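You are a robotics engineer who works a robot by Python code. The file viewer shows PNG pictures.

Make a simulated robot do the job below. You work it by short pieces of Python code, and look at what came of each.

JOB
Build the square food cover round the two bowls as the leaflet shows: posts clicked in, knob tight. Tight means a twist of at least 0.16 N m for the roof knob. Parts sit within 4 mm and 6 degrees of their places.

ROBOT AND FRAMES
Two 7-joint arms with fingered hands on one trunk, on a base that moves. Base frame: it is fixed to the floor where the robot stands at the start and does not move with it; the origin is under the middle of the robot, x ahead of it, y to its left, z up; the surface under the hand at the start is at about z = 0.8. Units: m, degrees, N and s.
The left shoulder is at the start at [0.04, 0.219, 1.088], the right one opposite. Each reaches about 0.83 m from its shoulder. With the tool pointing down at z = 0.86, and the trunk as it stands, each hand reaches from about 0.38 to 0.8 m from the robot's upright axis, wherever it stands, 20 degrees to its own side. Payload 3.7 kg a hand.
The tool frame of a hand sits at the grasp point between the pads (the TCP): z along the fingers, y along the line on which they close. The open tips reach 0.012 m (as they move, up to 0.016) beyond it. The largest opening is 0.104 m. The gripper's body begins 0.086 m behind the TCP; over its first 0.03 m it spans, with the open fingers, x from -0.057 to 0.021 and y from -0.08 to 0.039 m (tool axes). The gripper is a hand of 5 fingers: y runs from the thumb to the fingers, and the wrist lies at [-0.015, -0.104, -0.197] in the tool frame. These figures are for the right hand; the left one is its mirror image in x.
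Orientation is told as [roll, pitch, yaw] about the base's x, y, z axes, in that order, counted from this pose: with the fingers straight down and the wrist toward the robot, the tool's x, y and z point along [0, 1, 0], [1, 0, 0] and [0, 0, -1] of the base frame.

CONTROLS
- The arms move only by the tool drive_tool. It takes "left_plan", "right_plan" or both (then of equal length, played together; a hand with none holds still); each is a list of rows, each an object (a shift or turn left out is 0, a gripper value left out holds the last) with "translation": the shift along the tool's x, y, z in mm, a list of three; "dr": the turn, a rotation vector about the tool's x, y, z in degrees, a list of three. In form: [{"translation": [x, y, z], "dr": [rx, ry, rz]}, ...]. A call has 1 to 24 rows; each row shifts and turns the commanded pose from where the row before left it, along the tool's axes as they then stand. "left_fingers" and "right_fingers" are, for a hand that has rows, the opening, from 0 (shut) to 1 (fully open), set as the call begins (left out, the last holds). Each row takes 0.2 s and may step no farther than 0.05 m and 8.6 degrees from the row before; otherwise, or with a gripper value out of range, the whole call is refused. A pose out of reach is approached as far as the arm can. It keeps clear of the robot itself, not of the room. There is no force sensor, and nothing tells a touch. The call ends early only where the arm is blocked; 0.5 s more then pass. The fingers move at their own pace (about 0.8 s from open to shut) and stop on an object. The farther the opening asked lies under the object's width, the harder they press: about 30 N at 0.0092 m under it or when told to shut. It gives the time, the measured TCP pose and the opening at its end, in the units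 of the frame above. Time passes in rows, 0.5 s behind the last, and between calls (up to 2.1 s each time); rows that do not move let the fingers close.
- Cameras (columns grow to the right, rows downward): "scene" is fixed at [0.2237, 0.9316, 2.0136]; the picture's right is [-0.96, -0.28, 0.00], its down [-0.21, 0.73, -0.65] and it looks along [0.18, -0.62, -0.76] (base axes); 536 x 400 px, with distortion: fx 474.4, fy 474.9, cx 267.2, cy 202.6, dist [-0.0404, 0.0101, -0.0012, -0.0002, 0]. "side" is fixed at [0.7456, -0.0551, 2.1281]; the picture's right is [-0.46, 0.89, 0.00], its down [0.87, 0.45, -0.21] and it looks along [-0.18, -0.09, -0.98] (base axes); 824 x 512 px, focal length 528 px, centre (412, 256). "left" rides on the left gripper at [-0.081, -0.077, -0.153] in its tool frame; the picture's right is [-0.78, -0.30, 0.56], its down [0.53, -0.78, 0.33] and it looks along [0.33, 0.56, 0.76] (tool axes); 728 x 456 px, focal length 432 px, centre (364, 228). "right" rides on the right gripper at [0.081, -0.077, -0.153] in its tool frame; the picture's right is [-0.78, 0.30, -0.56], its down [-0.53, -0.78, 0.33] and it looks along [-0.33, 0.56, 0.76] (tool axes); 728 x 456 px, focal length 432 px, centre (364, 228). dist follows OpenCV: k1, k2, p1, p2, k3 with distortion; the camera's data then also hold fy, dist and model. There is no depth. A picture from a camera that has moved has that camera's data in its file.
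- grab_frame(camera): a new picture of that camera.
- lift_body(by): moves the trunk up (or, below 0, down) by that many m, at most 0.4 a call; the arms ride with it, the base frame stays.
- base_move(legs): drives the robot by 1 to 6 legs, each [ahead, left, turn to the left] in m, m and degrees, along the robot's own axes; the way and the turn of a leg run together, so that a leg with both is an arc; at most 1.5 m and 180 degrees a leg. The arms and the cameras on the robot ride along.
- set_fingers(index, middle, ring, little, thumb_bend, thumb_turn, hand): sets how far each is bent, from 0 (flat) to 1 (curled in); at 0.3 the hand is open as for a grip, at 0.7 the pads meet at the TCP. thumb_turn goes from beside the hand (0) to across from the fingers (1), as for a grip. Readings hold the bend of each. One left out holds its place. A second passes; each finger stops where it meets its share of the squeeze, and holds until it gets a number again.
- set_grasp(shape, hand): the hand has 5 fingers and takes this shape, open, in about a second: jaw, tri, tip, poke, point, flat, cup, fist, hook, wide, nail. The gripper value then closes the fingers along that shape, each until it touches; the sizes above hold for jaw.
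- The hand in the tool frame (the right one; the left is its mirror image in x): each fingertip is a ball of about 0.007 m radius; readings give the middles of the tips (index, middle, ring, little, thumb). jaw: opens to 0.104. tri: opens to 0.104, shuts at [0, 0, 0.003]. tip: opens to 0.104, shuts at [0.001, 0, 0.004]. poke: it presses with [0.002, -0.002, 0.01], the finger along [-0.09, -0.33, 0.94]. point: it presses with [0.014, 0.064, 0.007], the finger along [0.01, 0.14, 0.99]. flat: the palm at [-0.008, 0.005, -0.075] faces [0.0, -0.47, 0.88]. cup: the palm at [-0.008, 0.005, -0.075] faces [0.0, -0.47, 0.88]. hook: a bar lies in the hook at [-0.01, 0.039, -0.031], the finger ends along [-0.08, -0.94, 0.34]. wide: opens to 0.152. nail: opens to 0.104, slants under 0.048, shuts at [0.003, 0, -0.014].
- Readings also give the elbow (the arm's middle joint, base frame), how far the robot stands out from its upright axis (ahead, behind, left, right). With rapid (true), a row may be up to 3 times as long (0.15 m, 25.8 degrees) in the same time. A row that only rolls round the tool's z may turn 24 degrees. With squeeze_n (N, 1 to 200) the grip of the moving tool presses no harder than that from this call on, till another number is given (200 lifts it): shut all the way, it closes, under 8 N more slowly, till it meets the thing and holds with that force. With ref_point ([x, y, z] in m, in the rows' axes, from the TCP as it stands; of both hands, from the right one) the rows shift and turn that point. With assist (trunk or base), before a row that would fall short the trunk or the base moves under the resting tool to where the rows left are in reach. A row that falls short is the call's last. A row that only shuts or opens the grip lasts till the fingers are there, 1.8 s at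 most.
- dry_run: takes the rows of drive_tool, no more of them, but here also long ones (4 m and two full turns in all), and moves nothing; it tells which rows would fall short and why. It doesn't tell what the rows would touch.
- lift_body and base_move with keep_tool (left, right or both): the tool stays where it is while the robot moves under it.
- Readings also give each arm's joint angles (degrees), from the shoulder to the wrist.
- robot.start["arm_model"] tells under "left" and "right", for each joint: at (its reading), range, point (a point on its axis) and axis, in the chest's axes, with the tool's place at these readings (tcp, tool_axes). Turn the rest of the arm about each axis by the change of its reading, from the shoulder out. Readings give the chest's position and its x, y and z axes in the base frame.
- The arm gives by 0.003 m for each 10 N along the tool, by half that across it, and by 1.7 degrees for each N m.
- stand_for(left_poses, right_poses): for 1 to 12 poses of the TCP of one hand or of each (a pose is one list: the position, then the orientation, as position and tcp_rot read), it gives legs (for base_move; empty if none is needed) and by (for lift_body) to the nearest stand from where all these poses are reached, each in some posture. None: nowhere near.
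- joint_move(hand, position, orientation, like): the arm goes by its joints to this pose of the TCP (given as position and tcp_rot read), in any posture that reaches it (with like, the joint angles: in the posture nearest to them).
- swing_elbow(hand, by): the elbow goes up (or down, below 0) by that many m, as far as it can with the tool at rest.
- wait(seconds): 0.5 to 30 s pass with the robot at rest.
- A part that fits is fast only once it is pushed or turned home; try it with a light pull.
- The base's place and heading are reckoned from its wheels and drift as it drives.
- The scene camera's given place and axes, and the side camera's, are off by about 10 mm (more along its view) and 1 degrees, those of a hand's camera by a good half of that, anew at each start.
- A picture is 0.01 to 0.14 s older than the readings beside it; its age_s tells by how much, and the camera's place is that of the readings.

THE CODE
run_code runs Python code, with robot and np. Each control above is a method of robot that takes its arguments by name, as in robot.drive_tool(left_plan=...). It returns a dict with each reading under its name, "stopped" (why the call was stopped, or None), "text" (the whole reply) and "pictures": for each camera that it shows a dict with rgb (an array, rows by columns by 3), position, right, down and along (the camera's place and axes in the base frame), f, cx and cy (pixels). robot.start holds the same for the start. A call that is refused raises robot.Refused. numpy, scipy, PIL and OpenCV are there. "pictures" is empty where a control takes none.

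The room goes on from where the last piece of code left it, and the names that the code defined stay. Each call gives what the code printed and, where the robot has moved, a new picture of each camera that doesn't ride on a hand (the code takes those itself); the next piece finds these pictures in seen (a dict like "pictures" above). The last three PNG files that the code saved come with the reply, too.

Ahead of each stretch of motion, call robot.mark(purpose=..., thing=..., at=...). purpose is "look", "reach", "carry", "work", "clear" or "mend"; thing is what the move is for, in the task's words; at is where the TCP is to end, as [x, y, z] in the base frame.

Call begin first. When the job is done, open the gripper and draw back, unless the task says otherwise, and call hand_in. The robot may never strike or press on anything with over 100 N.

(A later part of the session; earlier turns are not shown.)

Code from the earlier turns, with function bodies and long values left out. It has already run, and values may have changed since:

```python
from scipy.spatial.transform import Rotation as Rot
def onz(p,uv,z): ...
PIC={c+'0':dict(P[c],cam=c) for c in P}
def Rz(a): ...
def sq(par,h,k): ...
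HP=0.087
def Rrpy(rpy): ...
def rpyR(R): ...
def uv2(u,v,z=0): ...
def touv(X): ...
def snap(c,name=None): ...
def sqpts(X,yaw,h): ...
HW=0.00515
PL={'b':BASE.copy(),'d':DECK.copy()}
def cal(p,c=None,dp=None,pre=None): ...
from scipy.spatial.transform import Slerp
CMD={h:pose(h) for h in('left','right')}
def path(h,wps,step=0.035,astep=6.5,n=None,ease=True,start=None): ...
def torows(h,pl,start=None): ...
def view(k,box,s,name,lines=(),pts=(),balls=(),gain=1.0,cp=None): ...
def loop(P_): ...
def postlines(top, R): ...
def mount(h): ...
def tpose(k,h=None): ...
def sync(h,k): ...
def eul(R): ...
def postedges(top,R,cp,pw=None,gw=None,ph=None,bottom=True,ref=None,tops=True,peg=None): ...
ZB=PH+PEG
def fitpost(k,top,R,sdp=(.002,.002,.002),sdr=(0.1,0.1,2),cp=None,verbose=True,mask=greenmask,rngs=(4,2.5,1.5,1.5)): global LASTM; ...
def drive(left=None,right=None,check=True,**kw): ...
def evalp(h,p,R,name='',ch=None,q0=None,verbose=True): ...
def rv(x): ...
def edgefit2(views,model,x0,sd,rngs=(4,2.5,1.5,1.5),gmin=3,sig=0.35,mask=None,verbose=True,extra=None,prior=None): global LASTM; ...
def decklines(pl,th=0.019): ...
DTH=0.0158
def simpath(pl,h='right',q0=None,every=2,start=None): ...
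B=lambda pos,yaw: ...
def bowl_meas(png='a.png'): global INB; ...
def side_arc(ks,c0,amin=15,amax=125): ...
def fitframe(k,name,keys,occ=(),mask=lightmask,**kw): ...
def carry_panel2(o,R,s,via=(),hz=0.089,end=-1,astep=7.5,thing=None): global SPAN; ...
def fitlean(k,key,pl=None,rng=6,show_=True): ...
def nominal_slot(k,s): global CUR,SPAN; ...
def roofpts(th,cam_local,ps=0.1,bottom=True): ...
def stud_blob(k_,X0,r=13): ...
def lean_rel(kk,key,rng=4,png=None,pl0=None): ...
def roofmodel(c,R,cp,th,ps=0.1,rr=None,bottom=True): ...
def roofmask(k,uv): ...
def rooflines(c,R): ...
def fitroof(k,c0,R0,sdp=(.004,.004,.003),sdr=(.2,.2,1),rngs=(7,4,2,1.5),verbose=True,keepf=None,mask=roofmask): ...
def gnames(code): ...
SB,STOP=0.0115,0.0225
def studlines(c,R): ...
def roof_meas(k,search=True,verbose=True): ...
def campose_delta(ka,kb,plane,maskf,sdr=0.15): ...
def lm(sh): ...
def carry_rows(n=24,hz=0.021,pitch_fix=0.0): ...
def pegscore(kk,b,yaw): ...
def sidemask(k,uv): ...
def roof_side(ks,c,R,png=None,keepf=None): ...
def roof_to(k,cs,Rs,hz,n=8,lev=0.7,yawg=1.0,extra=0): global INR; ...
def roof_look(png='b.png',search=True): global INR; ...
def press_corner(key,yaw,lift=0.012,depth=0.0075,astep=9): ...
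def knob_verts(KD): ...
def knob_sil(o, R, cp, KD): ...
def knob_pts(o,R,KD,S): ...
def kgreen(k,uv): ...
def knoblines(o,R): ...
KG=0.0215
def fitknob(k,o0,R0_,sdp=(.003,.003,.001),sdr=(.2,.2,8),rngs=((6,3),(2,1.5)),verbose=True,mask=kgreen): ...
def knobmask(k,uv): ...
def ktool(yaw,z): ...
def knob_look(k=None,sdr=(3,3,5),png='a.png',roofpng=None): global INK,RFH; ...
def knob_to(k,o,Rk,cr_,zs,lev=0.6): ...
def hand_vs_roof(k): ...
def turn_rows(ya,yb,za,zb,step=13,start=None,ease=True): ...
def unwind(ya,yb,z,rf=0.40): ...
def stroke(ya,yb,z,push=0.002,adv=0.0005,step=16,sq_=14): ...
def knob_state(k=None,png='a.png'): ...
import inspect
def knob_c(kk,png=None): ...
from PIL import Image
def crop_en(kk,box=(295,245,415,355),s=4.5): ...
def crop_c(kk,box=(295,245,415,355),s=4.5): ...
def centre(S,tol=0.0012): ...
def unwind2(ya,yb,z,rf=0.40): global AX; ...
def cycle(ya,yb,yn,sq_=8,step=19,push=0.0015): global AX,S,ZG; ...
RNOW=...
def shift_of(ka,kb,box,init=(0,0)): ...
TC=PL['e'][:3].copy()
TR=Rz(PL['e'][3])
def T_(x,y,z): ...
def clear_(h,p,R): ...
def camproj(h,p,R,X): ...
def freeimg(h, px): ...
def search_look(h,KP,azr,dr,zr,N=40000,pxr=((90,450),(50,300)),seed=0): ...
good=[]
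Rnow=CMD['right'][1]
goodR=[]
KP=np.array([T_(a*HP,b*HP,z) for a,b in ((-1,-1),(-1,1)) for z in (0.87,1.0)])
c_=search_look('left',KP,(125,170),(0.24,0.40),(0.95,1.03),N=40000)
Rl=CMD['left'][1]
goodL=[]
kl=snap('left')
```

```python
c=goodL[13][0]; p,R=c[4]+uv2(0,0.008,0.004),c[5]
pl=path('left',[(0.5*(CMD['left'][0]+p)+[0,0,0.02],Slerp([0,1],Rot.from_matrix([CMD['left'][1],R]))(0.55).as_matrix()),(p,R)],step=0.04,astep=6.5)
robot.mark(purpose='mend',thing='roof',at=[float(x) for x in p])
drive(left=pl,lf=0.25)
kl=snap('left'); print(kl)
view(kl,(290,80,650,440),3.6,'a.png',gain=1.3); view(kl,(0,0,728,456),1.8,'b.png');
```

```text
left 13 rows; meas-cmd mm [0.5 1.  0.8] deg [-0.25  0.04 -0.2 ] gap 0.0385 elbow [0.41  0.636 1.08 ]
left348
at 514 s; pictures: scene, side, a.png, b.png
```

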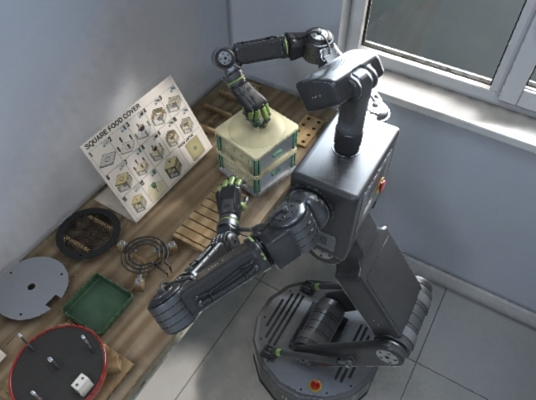

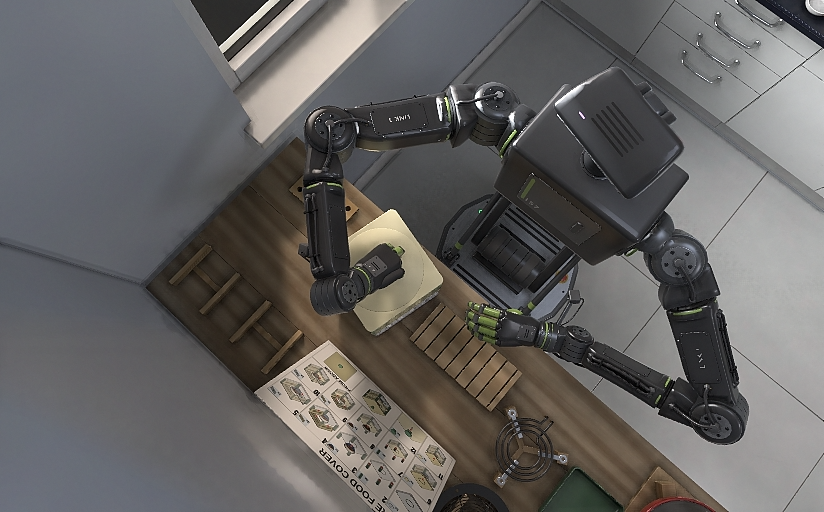

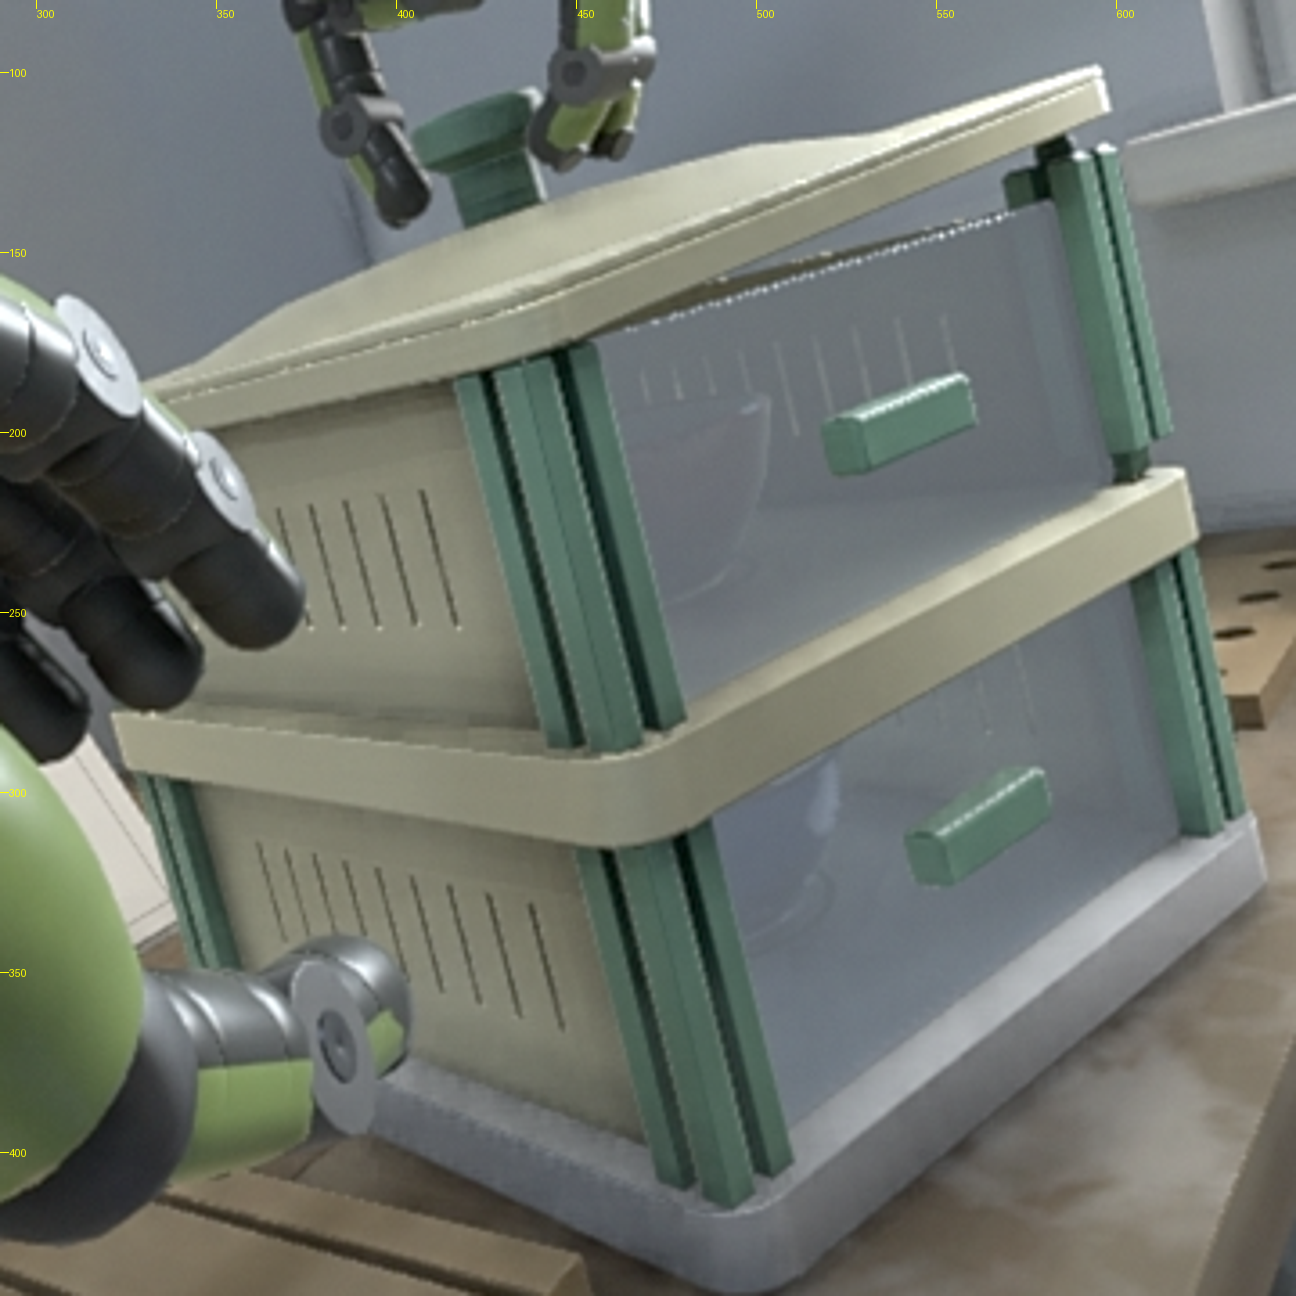

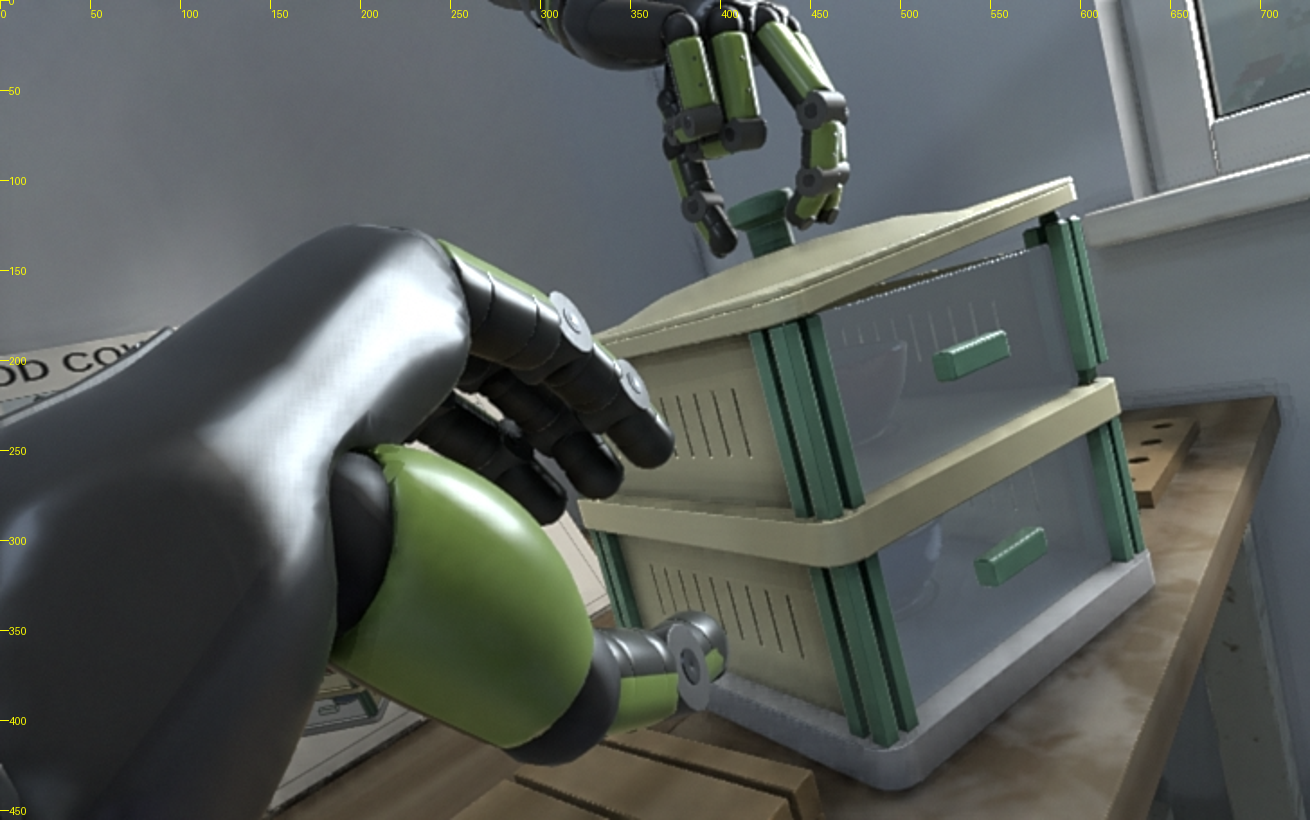

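```python
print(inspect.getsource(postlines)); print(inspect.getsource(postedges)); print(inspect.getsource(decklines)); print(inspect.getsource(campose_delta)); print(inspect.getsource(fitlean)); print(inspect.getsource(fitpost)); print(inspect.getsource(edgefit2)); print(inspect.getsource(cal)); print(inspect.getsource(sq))
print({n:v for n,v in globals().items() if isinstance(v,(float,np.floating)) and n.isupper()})
a=np.array(view(kl,(555,90,625,160),10,None,gain=1.6))[:,:,:3]; b=np.array(view(kl,(570,170,640,240),10,None,gain=1.6))[:,:,:3]
c1=np.array(view(kl,(405,145,475,215),10,None,gain=1.6))[:,:,:3]; d1=np.array(view(kl,(425,250,495,320),10,None,gain=1.6))[:,:,:3]
Image.fromarray(np.vstack([np.hstack([c1,a]),np.hstack([d1,b])])).save('a.png')
```

```text
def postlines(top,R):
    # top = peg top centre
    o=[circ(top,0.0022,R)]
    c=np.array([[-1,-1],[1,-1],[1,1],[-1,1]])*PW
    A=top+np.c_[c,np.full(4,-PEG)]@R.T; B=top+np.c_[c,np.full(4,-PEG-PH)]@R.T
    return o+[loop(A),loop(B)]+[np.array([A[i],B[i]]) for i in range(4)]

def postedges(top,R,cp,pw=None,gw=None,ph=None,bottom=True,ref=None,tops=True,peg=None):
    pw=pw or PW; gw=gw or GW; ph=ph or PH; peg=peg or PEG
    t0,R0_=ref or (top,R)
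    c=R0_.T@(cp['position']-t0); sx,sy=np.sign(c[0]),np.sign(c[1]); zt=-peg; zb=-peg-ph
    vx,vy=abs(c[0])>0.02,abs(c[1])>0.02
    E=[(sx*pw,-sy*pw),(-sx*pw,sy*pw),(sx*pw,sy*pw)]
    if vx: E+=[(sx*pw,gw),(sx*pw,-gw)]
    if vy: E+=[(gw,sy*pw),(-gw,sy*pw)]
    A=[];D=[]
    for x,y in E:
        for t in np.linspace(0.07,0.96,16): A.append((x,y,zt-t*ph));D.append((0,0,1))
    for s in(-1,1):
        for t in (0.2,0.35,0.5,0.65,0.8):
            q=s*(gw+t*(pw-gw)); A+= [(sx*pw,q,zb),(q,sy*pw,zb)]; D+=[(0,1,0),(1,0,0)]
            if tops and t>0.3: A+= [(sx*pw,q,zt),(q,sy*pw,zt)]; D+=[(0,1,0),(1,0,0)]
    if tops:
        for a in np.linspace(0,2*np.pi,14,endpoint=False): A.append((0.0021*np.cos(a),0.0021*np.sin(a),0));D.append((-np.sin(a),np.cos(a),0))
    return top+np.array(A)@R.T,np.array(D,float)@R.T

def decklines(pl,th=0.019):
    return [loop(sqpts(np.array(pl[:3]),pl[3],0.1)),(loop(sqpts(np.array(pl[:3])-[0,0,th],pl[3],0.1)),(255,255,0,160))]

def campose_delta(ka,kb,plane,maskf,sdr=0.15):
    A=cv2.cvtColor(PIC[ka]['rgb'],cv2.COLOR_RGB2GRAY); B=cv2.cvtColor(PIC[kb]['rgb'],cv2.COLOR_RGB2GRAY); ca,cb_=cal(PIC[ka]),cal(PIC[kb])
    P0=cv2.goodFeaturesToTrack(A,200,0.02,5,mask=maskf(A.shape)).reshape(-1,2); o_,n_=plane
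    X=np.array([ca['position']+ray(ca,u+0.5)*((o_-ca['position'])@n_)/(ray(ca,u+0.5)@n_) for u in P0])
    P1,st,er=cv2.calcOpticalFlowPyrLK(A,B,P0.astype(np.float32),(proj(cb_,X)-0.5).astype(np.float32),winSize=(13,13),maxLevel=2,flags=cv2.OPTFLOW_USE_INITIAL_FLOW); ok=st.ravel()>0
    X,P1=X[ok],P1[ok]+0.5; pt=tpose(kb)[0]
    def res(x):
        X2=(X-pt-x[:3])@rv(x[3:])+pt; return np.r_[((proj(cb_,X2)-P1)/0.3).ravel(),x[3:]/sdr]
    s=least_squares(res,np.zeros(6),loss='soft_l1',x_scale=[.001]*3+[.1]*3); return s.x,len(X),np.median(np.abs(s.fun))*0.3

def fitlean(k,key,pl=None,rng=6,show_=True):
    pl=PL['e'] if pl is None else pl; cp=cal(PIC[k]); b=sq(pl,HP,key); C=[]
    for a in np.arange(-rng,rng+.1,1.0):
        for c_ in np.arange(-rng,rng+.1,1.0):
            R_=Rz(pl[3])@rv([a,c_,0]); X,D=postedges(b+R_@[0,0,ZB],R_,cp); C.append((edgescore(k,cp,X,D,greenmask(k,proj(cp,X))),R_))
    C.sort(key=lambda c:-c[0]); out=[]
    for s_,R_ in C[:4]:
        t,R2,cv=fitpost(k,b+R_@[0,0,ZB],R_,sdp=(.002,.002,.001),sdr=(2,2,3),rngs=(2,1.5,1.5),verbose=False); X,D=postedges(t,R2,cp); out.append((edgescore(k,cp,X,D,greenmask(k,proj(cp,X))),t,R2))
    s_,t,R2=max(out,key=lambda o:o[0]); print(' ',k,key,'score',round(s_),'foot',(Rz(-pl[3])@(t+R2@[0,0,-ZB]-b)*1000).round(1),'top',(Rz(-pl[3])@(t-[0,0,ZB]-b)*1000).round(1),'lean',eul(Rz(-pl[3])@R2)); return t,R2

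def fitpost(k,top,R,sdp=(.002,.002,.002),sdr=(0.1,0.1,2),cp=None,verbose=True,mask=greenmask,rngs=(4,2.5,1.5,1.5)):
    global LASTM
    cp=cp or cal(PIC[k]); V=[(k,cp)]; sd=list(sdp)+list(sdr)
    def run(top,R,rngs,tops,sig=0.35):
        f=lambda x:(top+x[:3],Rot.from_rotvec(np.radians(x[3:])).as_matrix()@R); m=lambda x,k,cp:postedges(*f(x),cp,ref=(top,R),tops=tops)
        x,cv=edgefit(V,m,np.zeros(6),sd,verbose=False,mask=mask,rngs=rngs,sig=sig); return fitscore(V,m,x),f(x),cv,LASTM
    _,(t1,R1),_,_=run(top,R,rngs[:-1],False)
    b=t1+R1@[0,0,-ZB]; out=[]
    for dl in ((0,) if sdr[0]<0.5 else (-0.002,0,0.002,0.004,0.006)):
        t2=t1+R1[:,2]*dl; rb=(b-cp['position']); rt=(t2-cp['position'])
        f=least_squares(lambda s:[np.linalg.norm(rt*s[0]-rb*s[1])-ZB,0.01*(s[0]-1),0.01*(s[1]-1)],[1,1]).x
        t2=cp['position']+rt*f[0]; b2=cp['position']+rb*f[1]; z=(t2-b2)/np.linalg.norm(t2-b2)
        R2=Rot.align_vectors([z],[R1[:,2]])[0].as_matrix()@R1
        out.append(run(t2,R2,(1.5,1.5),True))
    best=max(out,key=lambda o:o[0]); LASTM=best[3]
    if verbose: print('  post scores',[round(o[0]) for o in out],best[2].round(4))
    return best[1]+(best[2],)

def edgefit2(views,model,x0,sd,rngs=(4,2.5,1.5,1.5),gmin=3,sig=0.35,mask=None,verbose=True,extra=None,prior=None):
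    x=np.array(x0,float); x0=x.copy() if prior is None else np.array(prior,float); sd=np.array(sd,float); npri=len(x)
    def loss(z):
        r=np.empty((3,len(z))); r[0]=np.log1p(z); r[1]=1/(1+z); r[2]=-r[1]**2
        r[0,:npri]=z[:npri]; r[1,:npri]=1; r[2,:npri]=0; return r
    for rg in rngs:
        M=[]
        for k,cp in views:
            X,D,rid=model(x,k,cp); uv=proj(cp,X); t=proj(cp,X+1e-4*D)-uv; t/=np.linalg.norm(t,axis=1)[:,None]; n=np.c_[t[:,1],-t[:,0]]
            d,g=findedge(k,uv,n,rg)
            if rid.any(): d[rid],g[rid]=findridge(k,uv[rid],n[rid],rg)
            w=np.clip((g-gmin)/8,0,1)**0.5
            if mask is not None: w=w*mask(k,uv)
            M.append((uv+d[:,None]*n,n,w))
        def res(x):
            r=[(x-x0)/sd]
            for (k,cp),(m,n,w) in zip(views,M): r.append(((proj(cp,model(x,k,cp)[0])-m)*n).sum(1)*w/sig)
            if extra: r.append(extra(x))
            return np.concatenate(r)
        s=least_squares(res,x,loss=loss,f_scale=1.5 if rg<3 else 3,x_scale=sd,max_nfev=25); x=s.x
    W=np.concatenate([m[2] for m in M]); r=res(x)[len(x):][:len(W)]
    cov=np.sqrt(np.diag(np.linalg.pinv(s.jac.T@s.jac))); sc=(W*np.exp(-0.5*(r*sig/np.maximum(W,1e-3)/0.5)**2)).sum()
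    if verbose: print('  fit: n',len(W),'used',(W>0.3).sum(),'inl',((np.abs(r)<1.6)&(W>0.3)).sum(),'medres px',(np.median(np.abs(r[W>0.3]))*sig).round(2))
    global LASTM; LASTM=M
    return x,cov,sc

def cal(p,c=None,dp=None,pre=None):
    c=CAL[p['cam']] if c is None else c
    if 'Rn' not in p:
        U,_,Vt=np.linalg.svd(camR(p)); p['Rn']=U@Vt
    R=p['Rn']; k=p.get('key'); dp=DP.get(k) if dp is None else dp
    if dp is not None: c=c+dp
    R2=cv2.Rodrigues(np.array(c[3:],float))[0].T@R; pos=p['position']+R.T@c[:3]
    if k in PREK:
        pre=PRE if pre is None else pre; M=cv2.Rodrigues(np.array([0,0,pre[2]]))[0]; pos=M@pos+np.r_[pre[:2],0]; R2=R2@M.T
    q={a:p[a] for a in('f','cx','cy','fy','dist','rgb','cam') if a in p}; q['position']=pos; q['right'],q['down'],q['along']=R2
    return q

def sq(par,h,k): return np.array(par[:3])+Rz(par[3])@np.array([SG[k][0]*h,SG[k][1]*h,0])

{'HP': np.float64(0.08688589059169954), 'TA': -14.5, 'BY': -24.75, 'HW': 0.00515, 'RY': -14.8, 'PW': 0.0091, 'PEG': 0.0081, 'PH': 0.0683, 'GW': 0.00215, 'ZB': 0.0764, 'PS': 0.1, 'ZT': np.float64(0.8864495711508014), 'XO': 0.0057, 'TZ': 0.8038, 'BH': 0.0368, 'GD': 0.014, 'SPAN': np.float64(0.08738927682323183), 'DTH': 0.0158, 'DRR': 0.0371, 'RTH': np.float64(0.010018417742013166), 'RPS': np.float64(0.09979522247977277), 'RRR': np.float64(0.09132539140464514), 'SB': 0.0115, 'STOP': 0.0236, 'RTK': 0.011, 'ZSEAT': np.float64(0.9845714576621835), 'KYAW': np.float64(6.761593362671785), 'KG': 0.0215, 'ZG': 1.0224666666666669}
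at 514 s; pictures: a.png
```

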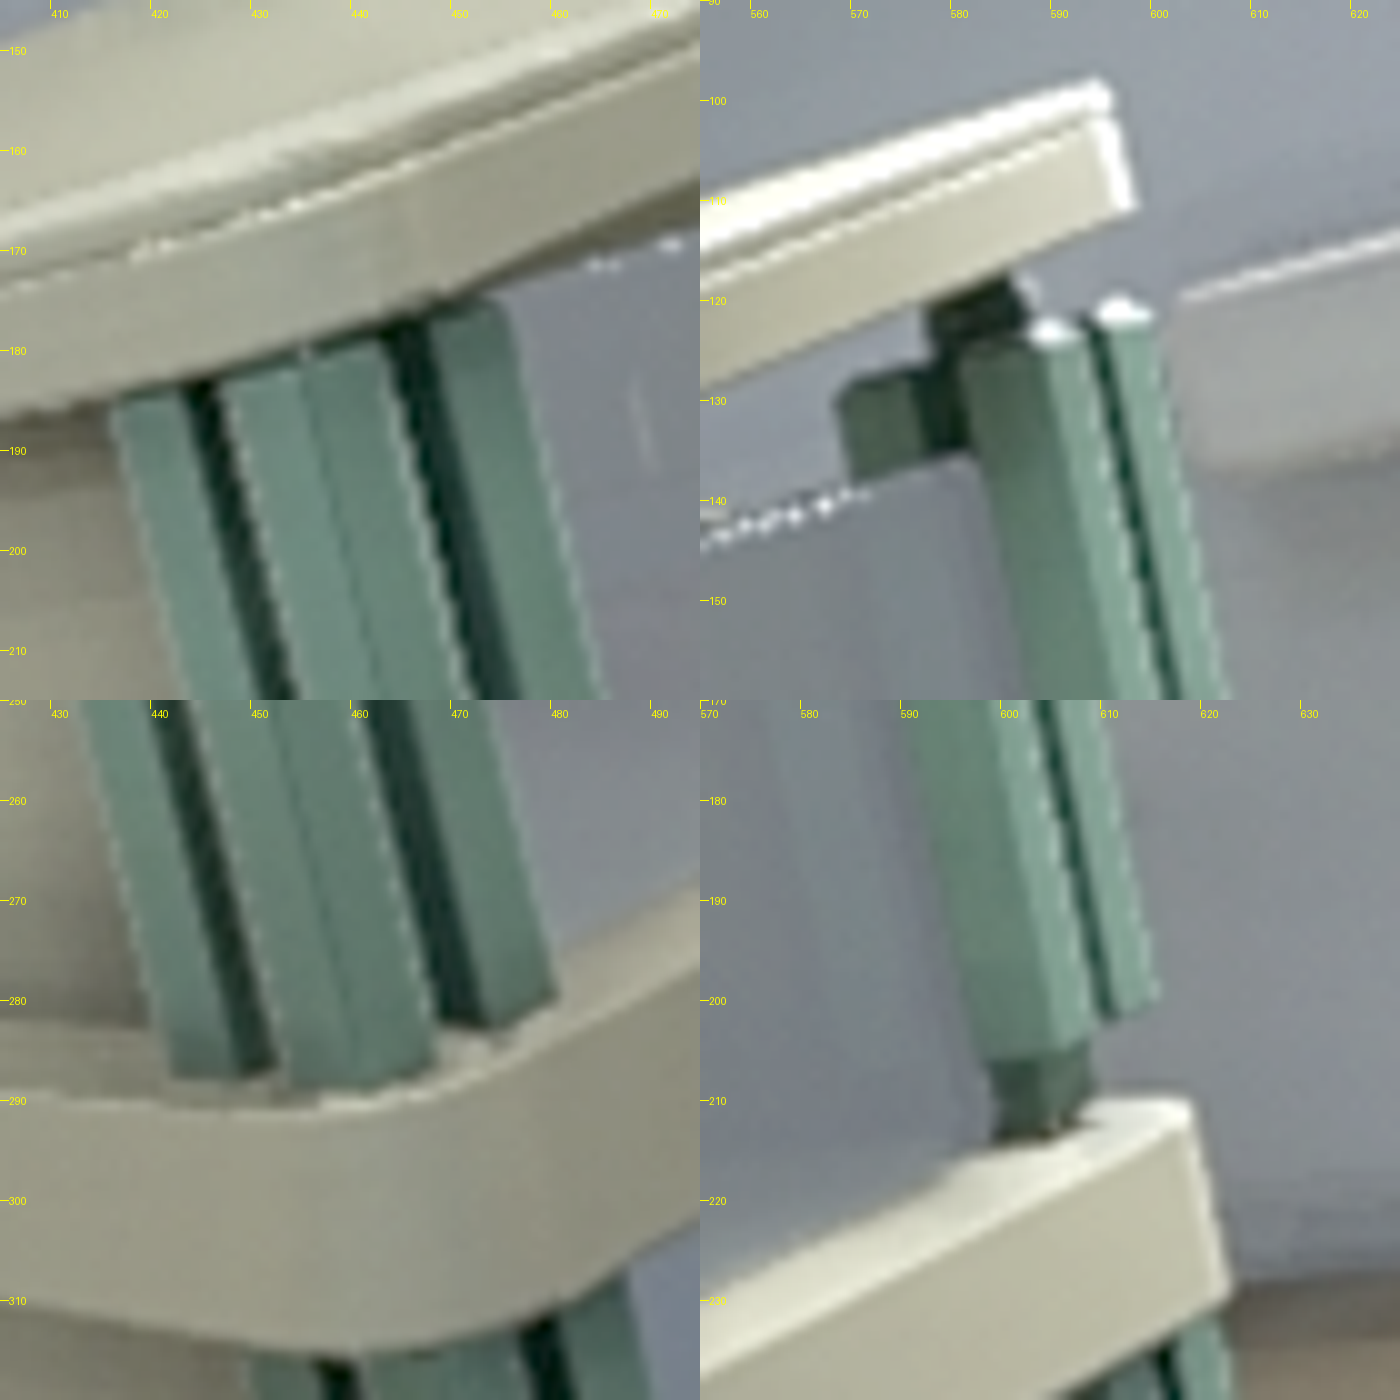

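```python
cp=cal(PIC[kl]); ZD=PL['e'][2]; ZBASE=PL['c'][2]
def postline_pts(foot,R,cp,n=14):
    # long edges of a post: outline and groove edges that face the camera
    X,D=postedges(foot+R@[0,0,ZB],R,cp,tops=False); return X,D
refs=[('NL',PL['c']),('NR',PL['c']),('FL',PL['c'])]
def deckE():
    X=[];D=[]
    for z in (ZD,ZD-DTH):
        for t_ in np.linspace(-0.08,0.08,20):
            X+=[T_(-0.1,t_,z),T_(t_,0.1,z)]; D+=[TR@[0,1,0],TR@[1,0,0]]
    return np.array(X),np.array(D)
Xs,Ds=deckE()
for key,pl_ in refs:
    X,D=postline_pts(sq(pl_,HP,key),Rz(pl_[3]),cp); Xs=np.vstack([Xs,X]); Ds=np.vstack([Ds,D])
lmask=lambda k,uv:((uv[:,0]>378)&~((uv[:,0]<408)&(uv[:,1]>335))|((uv[:,1]>282)&(uv[:,1]<340))).astype(float)
cpos=cp['position']
def mv(x,X): return TC+x[:3]+(X-TC)@rv(x[3:]).T
x,cv,sc=edgefit2([(kl,cp)],lambda x,k,cp:(mv(x,Xs),Ds,np.zeros(len(Xs),bool)),np.zeros(6),[.003]*3+[.5]*3,rngs=(5,3,2,1.5,1.5),mask=lmask)
print((x[:3]*1000).round(1),x[3:].round(2),round(sc))
def movecam(cp,x):
    q=dict(cp); Rm=rv(x[3:]); q['position']=TC+Rm.T@(cp['position']-TC-x[:3])
    for a in ('right','down','along'): q[a]=Rm.T@cp[a]
    return q
cpL=movecam(cp,x)
def holeq(key,z): return (loop(sq(PL['e'],HP,key)*[1,1,0]+[0,0,z]+np.array([[-1,-1,0],[1,-1,0],[1,1,0],[-1,1,0]])*HW@TR.T),(255,0,255,255))
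L=[(l,(255,0,0,120)) for key,pl_ in refs for l in postlines(sq(pl_,HP,key)+[0,0,ZB],Rz(pl_[3]))[1:]]+[loop(sqpts(PL['e'][:3],PL['e'][3],0.1))]
L+=[(l,(0,0,255,160)) for l in postlines(sq(PL['e'],HP,'NR')+[0,0,ZB+0.008],TR)]+[(l,(0,0,255,160)) for l in postlines(sq(PL['e'],HP,'NL')+[0,0,ZB],TR)]+[holeq('NR',ZD)]
L+=[(l,(255,128,0,200)) for l in postlines(sq(PL['e'],HP,'FR')+[0,0,ZB+0.008],TR)]+rooflines(*RNOW)[:2]
view(kl,(400,80,650,330),5.5,'a.png',lines=L,gain=1.4,cp=cpL); view(kl,(555,90,645,240),9,'b.png',lines=L,gain=1.6,cp=cpL);
```

```text
fit: n 476 used 365 inl 293 medres px 0.27
[0.5 2.  0.1] [ 0.46 -0.09  0.21] 257
at 514 s; pictures: a.png, b.png
```

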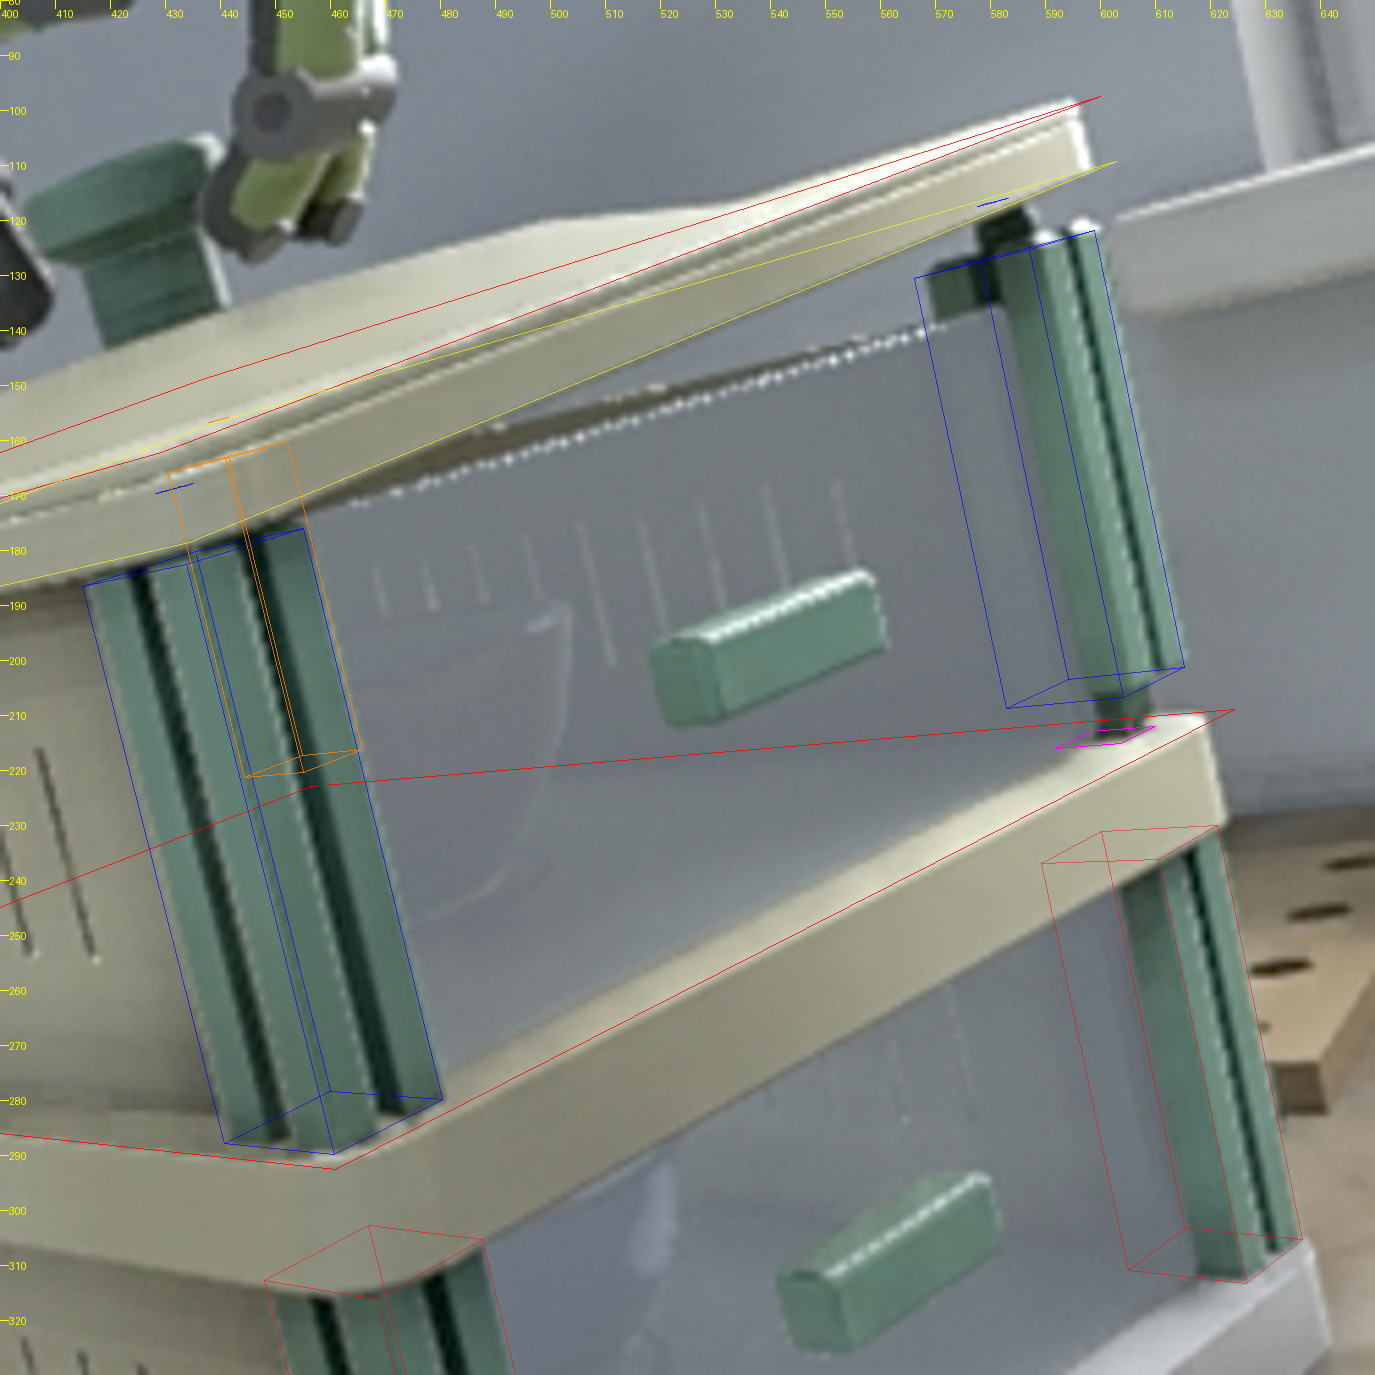

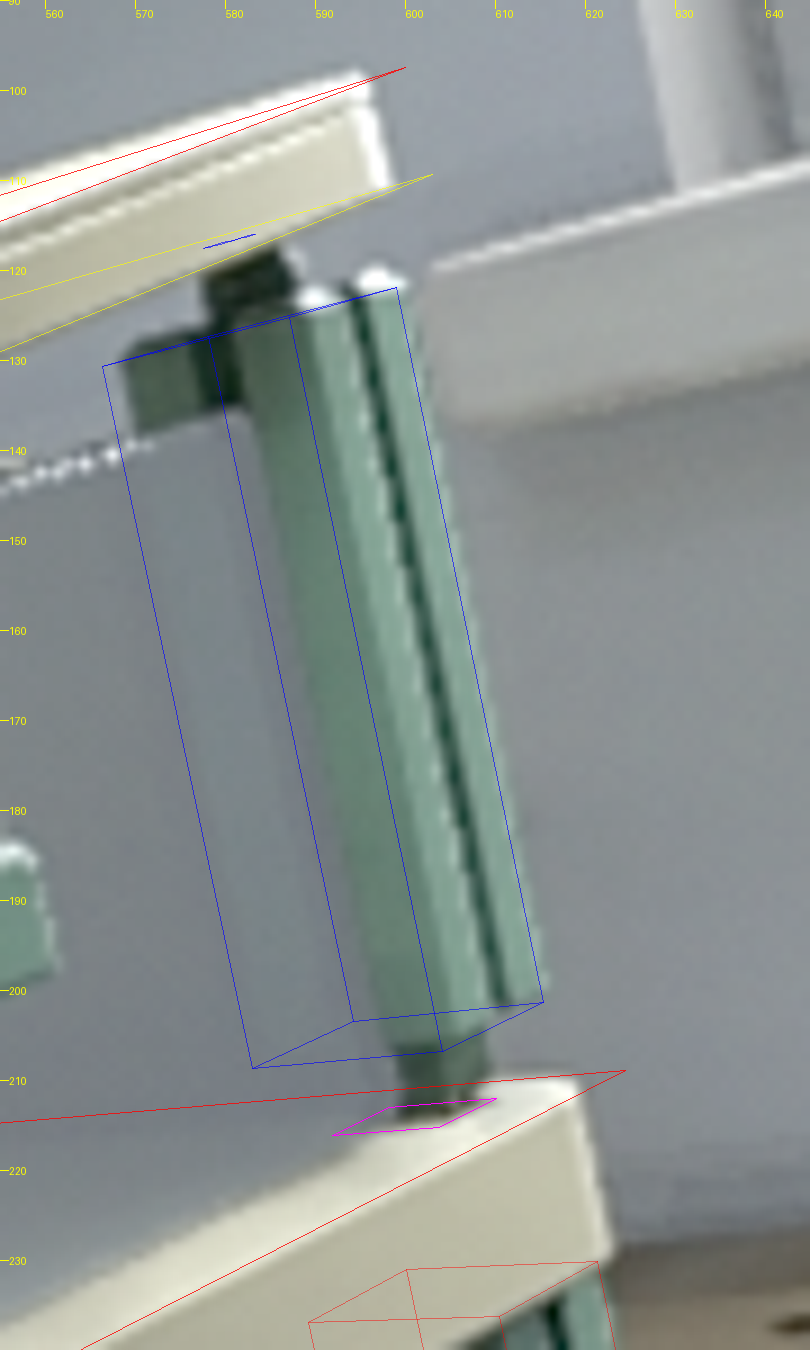

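```python
kk='right343'; p,Rt=tpose(kk); c2,R2=RNOW
best=None
for z0 in (0.0,0.002):
    for y0 in (0,7.5,15,22.5):
        oo,RR,s2=fitknob(kk,c2+R2@[0,0,SB+z0],R2@Rz(y0),sdp=(.0003,.0003,.002),sdr=(.3,.3,6),mask=knobmask,verbose=False)
        if best is None or s2>best[0]: best=(s2,oo,RR)
s2,oo,RR=best; print('knob in roof',(R2.T@(oo-c2-R2@[0,0,SB])*1000).round(2),eul(R2.T@RR),round(s2),'head in tool',(Rt.T@(oo+RR@[0,0,KG]-p)*1000).round(1))
KP=np.array([T_(a*HP,b*HP,z) for a,b in ((-1,-1),(1,-1)) for z in (0.895,1.0)])
c_=search_look('right',KP,(270,335),(0.2,0.34),(0.99,1.09),N=50000); print(len(c_))
Rnow=CMD['right'][1]
c_.sort(key=lambda c:abs(c[0]-295)/30+c[1]/0.06+abs(c[2]-0.98)/0.03+np.degrees(Rot.from_matrix(Rnow.T@c[5]).magnitude())/25)
goodR=[]
for c in c_[:50]:
    q,e,m=evalp('right',c[4],c[5],verbose=False)
    if e<0.001 and m>5: goodR.append((c,q,m)); print(len(goodR)-1,round(c[0]),round(c[1],3),round(c[2],3),round(c[3]),touv(c[4]).round(3),np.round(rpyR(c[5])),np.round(c[6],3),'margin',round(m),q.round())
```

```text
knob in roof [ 0.73 -0.58  2.35] [ 0.15 -0.12 -3.37] 66 head in tool [-1.8  1.5 -7.1]
154
0 287 0.324 1.069 8 [ 0.671 -0.188  1.054] [-54.  -7. 131.] [0.035 0.195 0.041] margin 11 [  68.   69.  -57.   70.  147. -104. -148.]
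1 286 0.314 1.076 9 [ 0.652 -0.176  1.071] [-59.  -3. 135.] [0.049 0.215 0.046] margin 11 [  60.   71.  -46.   77.  147. -104. -150.]
at 514 s; pictures: none, as the robot has not moved
```

```python
KP=np.array([T_(HP,-HP,z) for z in (0.895,0.99)]); KP2=np.array([T_(-HP,-HP,z) for z in (0.9,0.98)])
t,M=mount('right'); rng=np.random.default_rng(1); c_=[]
for it in range(60000):
    p=T_(rng.uniform(-0.12,0.25),rng.uniform(-0.26,-0.08),rng.uniform(0.87,1.05)); R=Rz(rng.uniform(40,200))@Rrpy([rng.uniform(-25,25),rng.uniform(-25,25),0])
    px,z=camproj('right',p,R,KP)
    if z.min()<0.05: continue
    m=freeimg('right',px).min()
    if m<15: continue
    cl=clear_('right',p,R)
    if cl[0]<0.03 or cl[1]<0.03 or cl[2]<0.03: continue
    C=p+R@t; L=TR.T@(C-TC); dv=L-[HP,-HP,0]; el=np.degrees(np.arctan2(dv[2],np.hypot(*dv[:2]))); az=np.degrees(np.arctan2(dv[1],dv[0]))
    if not(-125<az<-25) : continue
    m2=freeimg('right',camproj('right',p,R,KP2)[0]).min()
    c_.append((az,np.linalg.norm(dv),el,m,p,R,cl,m2))
print(len(c_))
c_.sort(key=lambda c:abs(c[0]+65)/40+c[1]/0.08+c[2]/12+np.degrees(Rot.from_matrix(Rnow.T@c[5]).magnitude())/50-(1 if c[7]>0 else 0))
goodR=[]
for c in c_[:60]:
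    q,e,m=evalp('right',c[4],c[5],verbose=False)
    if e<0.001 and m>12: goodR.append((c,q,m)); print(len(goodR)-1,'az',round(c[0]),'d',round(c[1],3),'el',round(c[2]),round(c[3]),round(c[7]),(TR.T@(c[4]-TC*[1,1,0])).round(3),np.round(rpyR(c[5])),np.round(c[6],3),'margin',round(m),q.round())
```

```text
1960
0 az -68 d 0.251 el 32 23 -429 [ 0.213 -0.158  0.905] [-21.  20. 117.] [0.04  0.042 0.073] margin 28 [  84.   52.  -88.   51.  114.  -85. -144.]
1 az -61 d 0.256 el 34 36 -272 [ 0.208 -0.131  0.925] [-23.  14. 124.] [0.053 0.065 0.078] margin 19 [  87.   46.  -93.   42.  122.  -94. -153.]
2 az -70 d 0.264 el 34 39 -357 [ 0.202 -0.168  0.917] [-19.  16. 115.] [0.051 0.056 0.066] margin 29 [  92.   52. -104.   50.  125.  -85. -143.]
3 az -64 d 0.275 el 37 17 -372 [ 0.215 -0.183  0.914] [ -8.  19. 120.] [0.058 0.054 0.069] margin 26 [  95.   43. -116.   39.  127.  -89. -146.]
4 az -68 d 0.272 el 36 28 -267 [ 0.204 -0.154  0.941] [-24.  20. 121.] [0.053 0.077 0.066] margin 25 [  88.   54.  -89.   55.  117.  -88. -147.]
5 az -68 d 0.272 el 37 25 -349 [ 0.202 -0.177  0.92 ] [-10.  14. 113.] [0.068 0.062 0.069] margin 24 [  96.   44. -117.   39.  133.  -91. -141.]
6 az -83 d 0.272 el 31 23 -351 [ 0.175 -0.191  0.917] [-18.   5.  99.] [0.071 0.064 0.032] margin 29 [  89.   58. -101.   52.  133.  -86. -131.]
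at 514 s; pictures: none, as the robot has not moved
```

```python
c=goodR[2][0]; PLK,RLK=c[4]+[0,0,0.006],c[5]
pc,Rc=CMD['right']
w1=(pc+[0,0,0.036],Rc); w2=(T_(0.09,-0.075,1.066),Slerp([0,1],Rot.from_matrix([Rc,RLK]))(0.3).as_matrix()); w3=(T_(0.19,-0.155,1.01),Slerp([0,1],Rot.from_matrix([Rc,RLK]))(0.75).as_matrix())
pl=[(pc+[0,0,0.004],Rc),(pc+[0,0,0.018],Rc),w1]+path('right',[w2,w3,(PLK,RLK)],start=w1,step=0.035,astep=6.5)
print(len(pl),robot.dry_run(right_plan=torows('right',pl))['text'].split('\n')[0])
print([np.round(clear_('right',a,b),3).tolist() for a,b in pl])
simpath(pl,'right',every=2)
print(camproj('right',PLK,RLK,np.array([T_(a*HP,b*HP,z) for a,b in ((1,-1),(1,1),(-1,-1)) for z in (0.905,1.0)]))[0].round().tolist())
cs=cal(PIC['side344'])
for px in [(207,244),(172,281),(300,331),(268,371),(238,275),(268,301)]: print(np.round(touv(onz(cs,px,0.85)),3))
```

```text
14 every row is in reach
[[0.009, 0.179, 0.296], [0.02, 0.193, 0.296], [0.023, 0.211, 0.296], [0.014, 0.214, 0.275], [0.016, 0.216, 0.24], [0.034, 0.216, 0.206], [0.044, 0.214, 0.174], [0.036, 0.204, 0.14], [0.034, 0.188, 0.108], [0.053, 0.167, 0.084], [0.069, 0.143, 0.073], [0.064, 0.11, 0.067], [0.064, 0.078, 0.066], [0.055, 0.062, 0.066]]
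0 e 0.0 [ 105   39 -103   87  133 -109 -123] tcp [ 0.624 -0.05   1.025] minz 1.015 cam [ 0.694 -0.138  1.178] wrist [ 0.73 -0.05  1.22] elbow [ 0.52 -0.25  1.23]
2 e 0.0 [ 114   37 -111   86  139 -109 -126] tcp [ 0.624 -0.05   1.057] minz 1.047 cam [ 0.694 -0.138  1.21 ] wrist [ 0.73 -0.05  1.25] elbow [ 0.51 -0.24  1.27]
4 e 0.0 [ 119   39 -119   79  139 -108 -133] tcp [ 0.656 -0.096  1.065] minz 1.053 cam [ 0.707 -0.194  1.219] wrist [ 0.75 -0.11  1.27] elbow [ 0.49 -0.25  1.28]
6 e 0.0 [ 120   41 -126   67  139 -107 -141] tcp [ 0.696 -0.153  1.066] minz 1.05 cam [ 0.72  -0.261  1.219] wrist [ 0.77 -0.18  1.27] elbow [ 0.49 -0.26  1.29]
8 e 0.0 [ 115   41 -128   51  139 -105 -149] tcp [ 0.742 -0.214  1.043] minz 1.025 cam [ 0.734 -0.329  1.194] wrist [ 0.79 -0.26  1.26] elbow [ 0.5  -0.26  1.26]
10 e 0.0 [ 109   43 -127   44  139  -97 -150] tcp [ 0.769 -0.251  1.002] minz 0.982 cam [ 0.728 -0.366  1.146] wrist [ 0.79 -0.31  1.22] elbow [ 0.5  -0.27  1.24]
12 e 0.0 [ 103   48 -125   49  140  -84 -148] tcp [ 0.775 -0.262  0.938] minz 0.917 cam [ 0.709 -0.375  1.075] wrist [ 0.77 -0.33  1.15] elbow [ 0.49 -0.29  1.21]
13 e 0.0 [ 101   49 -124   50  139  -81 -147] tcp [ 0.776 -0.263  0.923] minz 0.902 cam [ 0.704 -0.374  1.059] wrist [ 0.77 -0.33  1.14] elbow [ 0.48 -0.29  1.2 ]
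[[462.0, 90.0], [654.0, 53.0], [584.0, 139.0], [729.0, 129.0], [487.0, -223.0], [697.0, -390.0]]
[ 0.844 -0.441  0.85 ]
[ 0.966 -0.438  0.85 ]
[ 0.848 -0.12   0.85 ]
[ 0.965 -0.112  0.85 ]
[ 0.849 -0.328  0.85 ]
[ 0.846 -0.228  0.85 ]
at 514 s; pictures: scene, side
```

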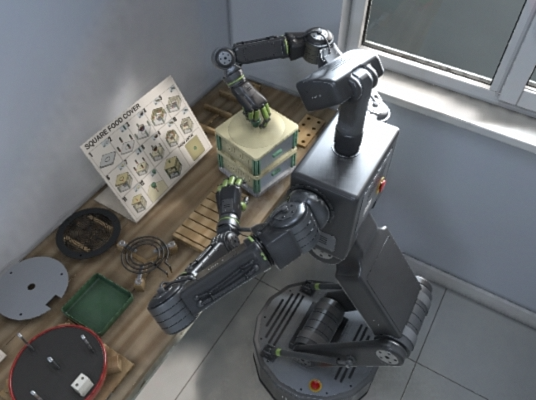

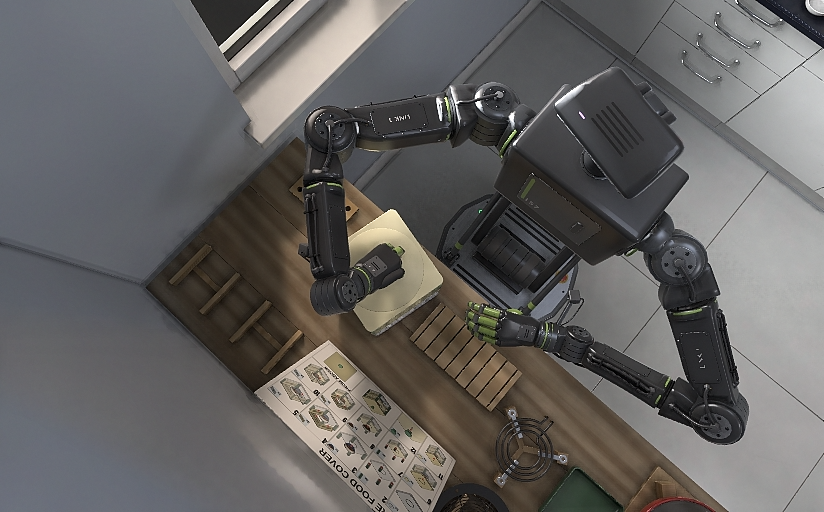

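```python
RLK=Rz(5)@RLK; PLK=PLK+TR@[0.0,0.006,0]
w3=(T_(0.19,-0.15,1.01),Slerp([0,1],Rot.from_matrix([Rc,RLK]))(0.75).as_matrix())
pl=[(pc+[0,0,0.002],Rc),(pc+[0,0,0.018],Rc),w1]+path('right',[(w2[0]+[0,0,0.004],w2[1]),w3,(PLK,RLK)],start=w1,step=0.035,astep=6.5)
print(min(clear_('right',a,b)[0] for a,b in pl[5:]))
robot.mark(purpose='mend',thing='posts',at=[float(x) for x in PLK])
drive(right=pl,rf=0.5)
kr=snap('right'); kl2=snap('left'); print(kr,kl2)
view(kr,(0,0,728,456),1.8,'a.png',gain=1.3); view(kr,(380,0,728,200),4.5,'b.png',gain=1.5); view(kl2,(290,80,650,440),3.6,'c.png',gain=1.3);
```

```text
0.03466800298590085
right 14 rows; meas-cmd mm [-0.1  0.1  1. ] deg [-0.04 -0.17 -0.07] gap 0.0511 elbow [ 0.481 -0.3    1.173]
right349 left350
at 517 s; pictures: scene, side, a.png, b.png, c.png
```

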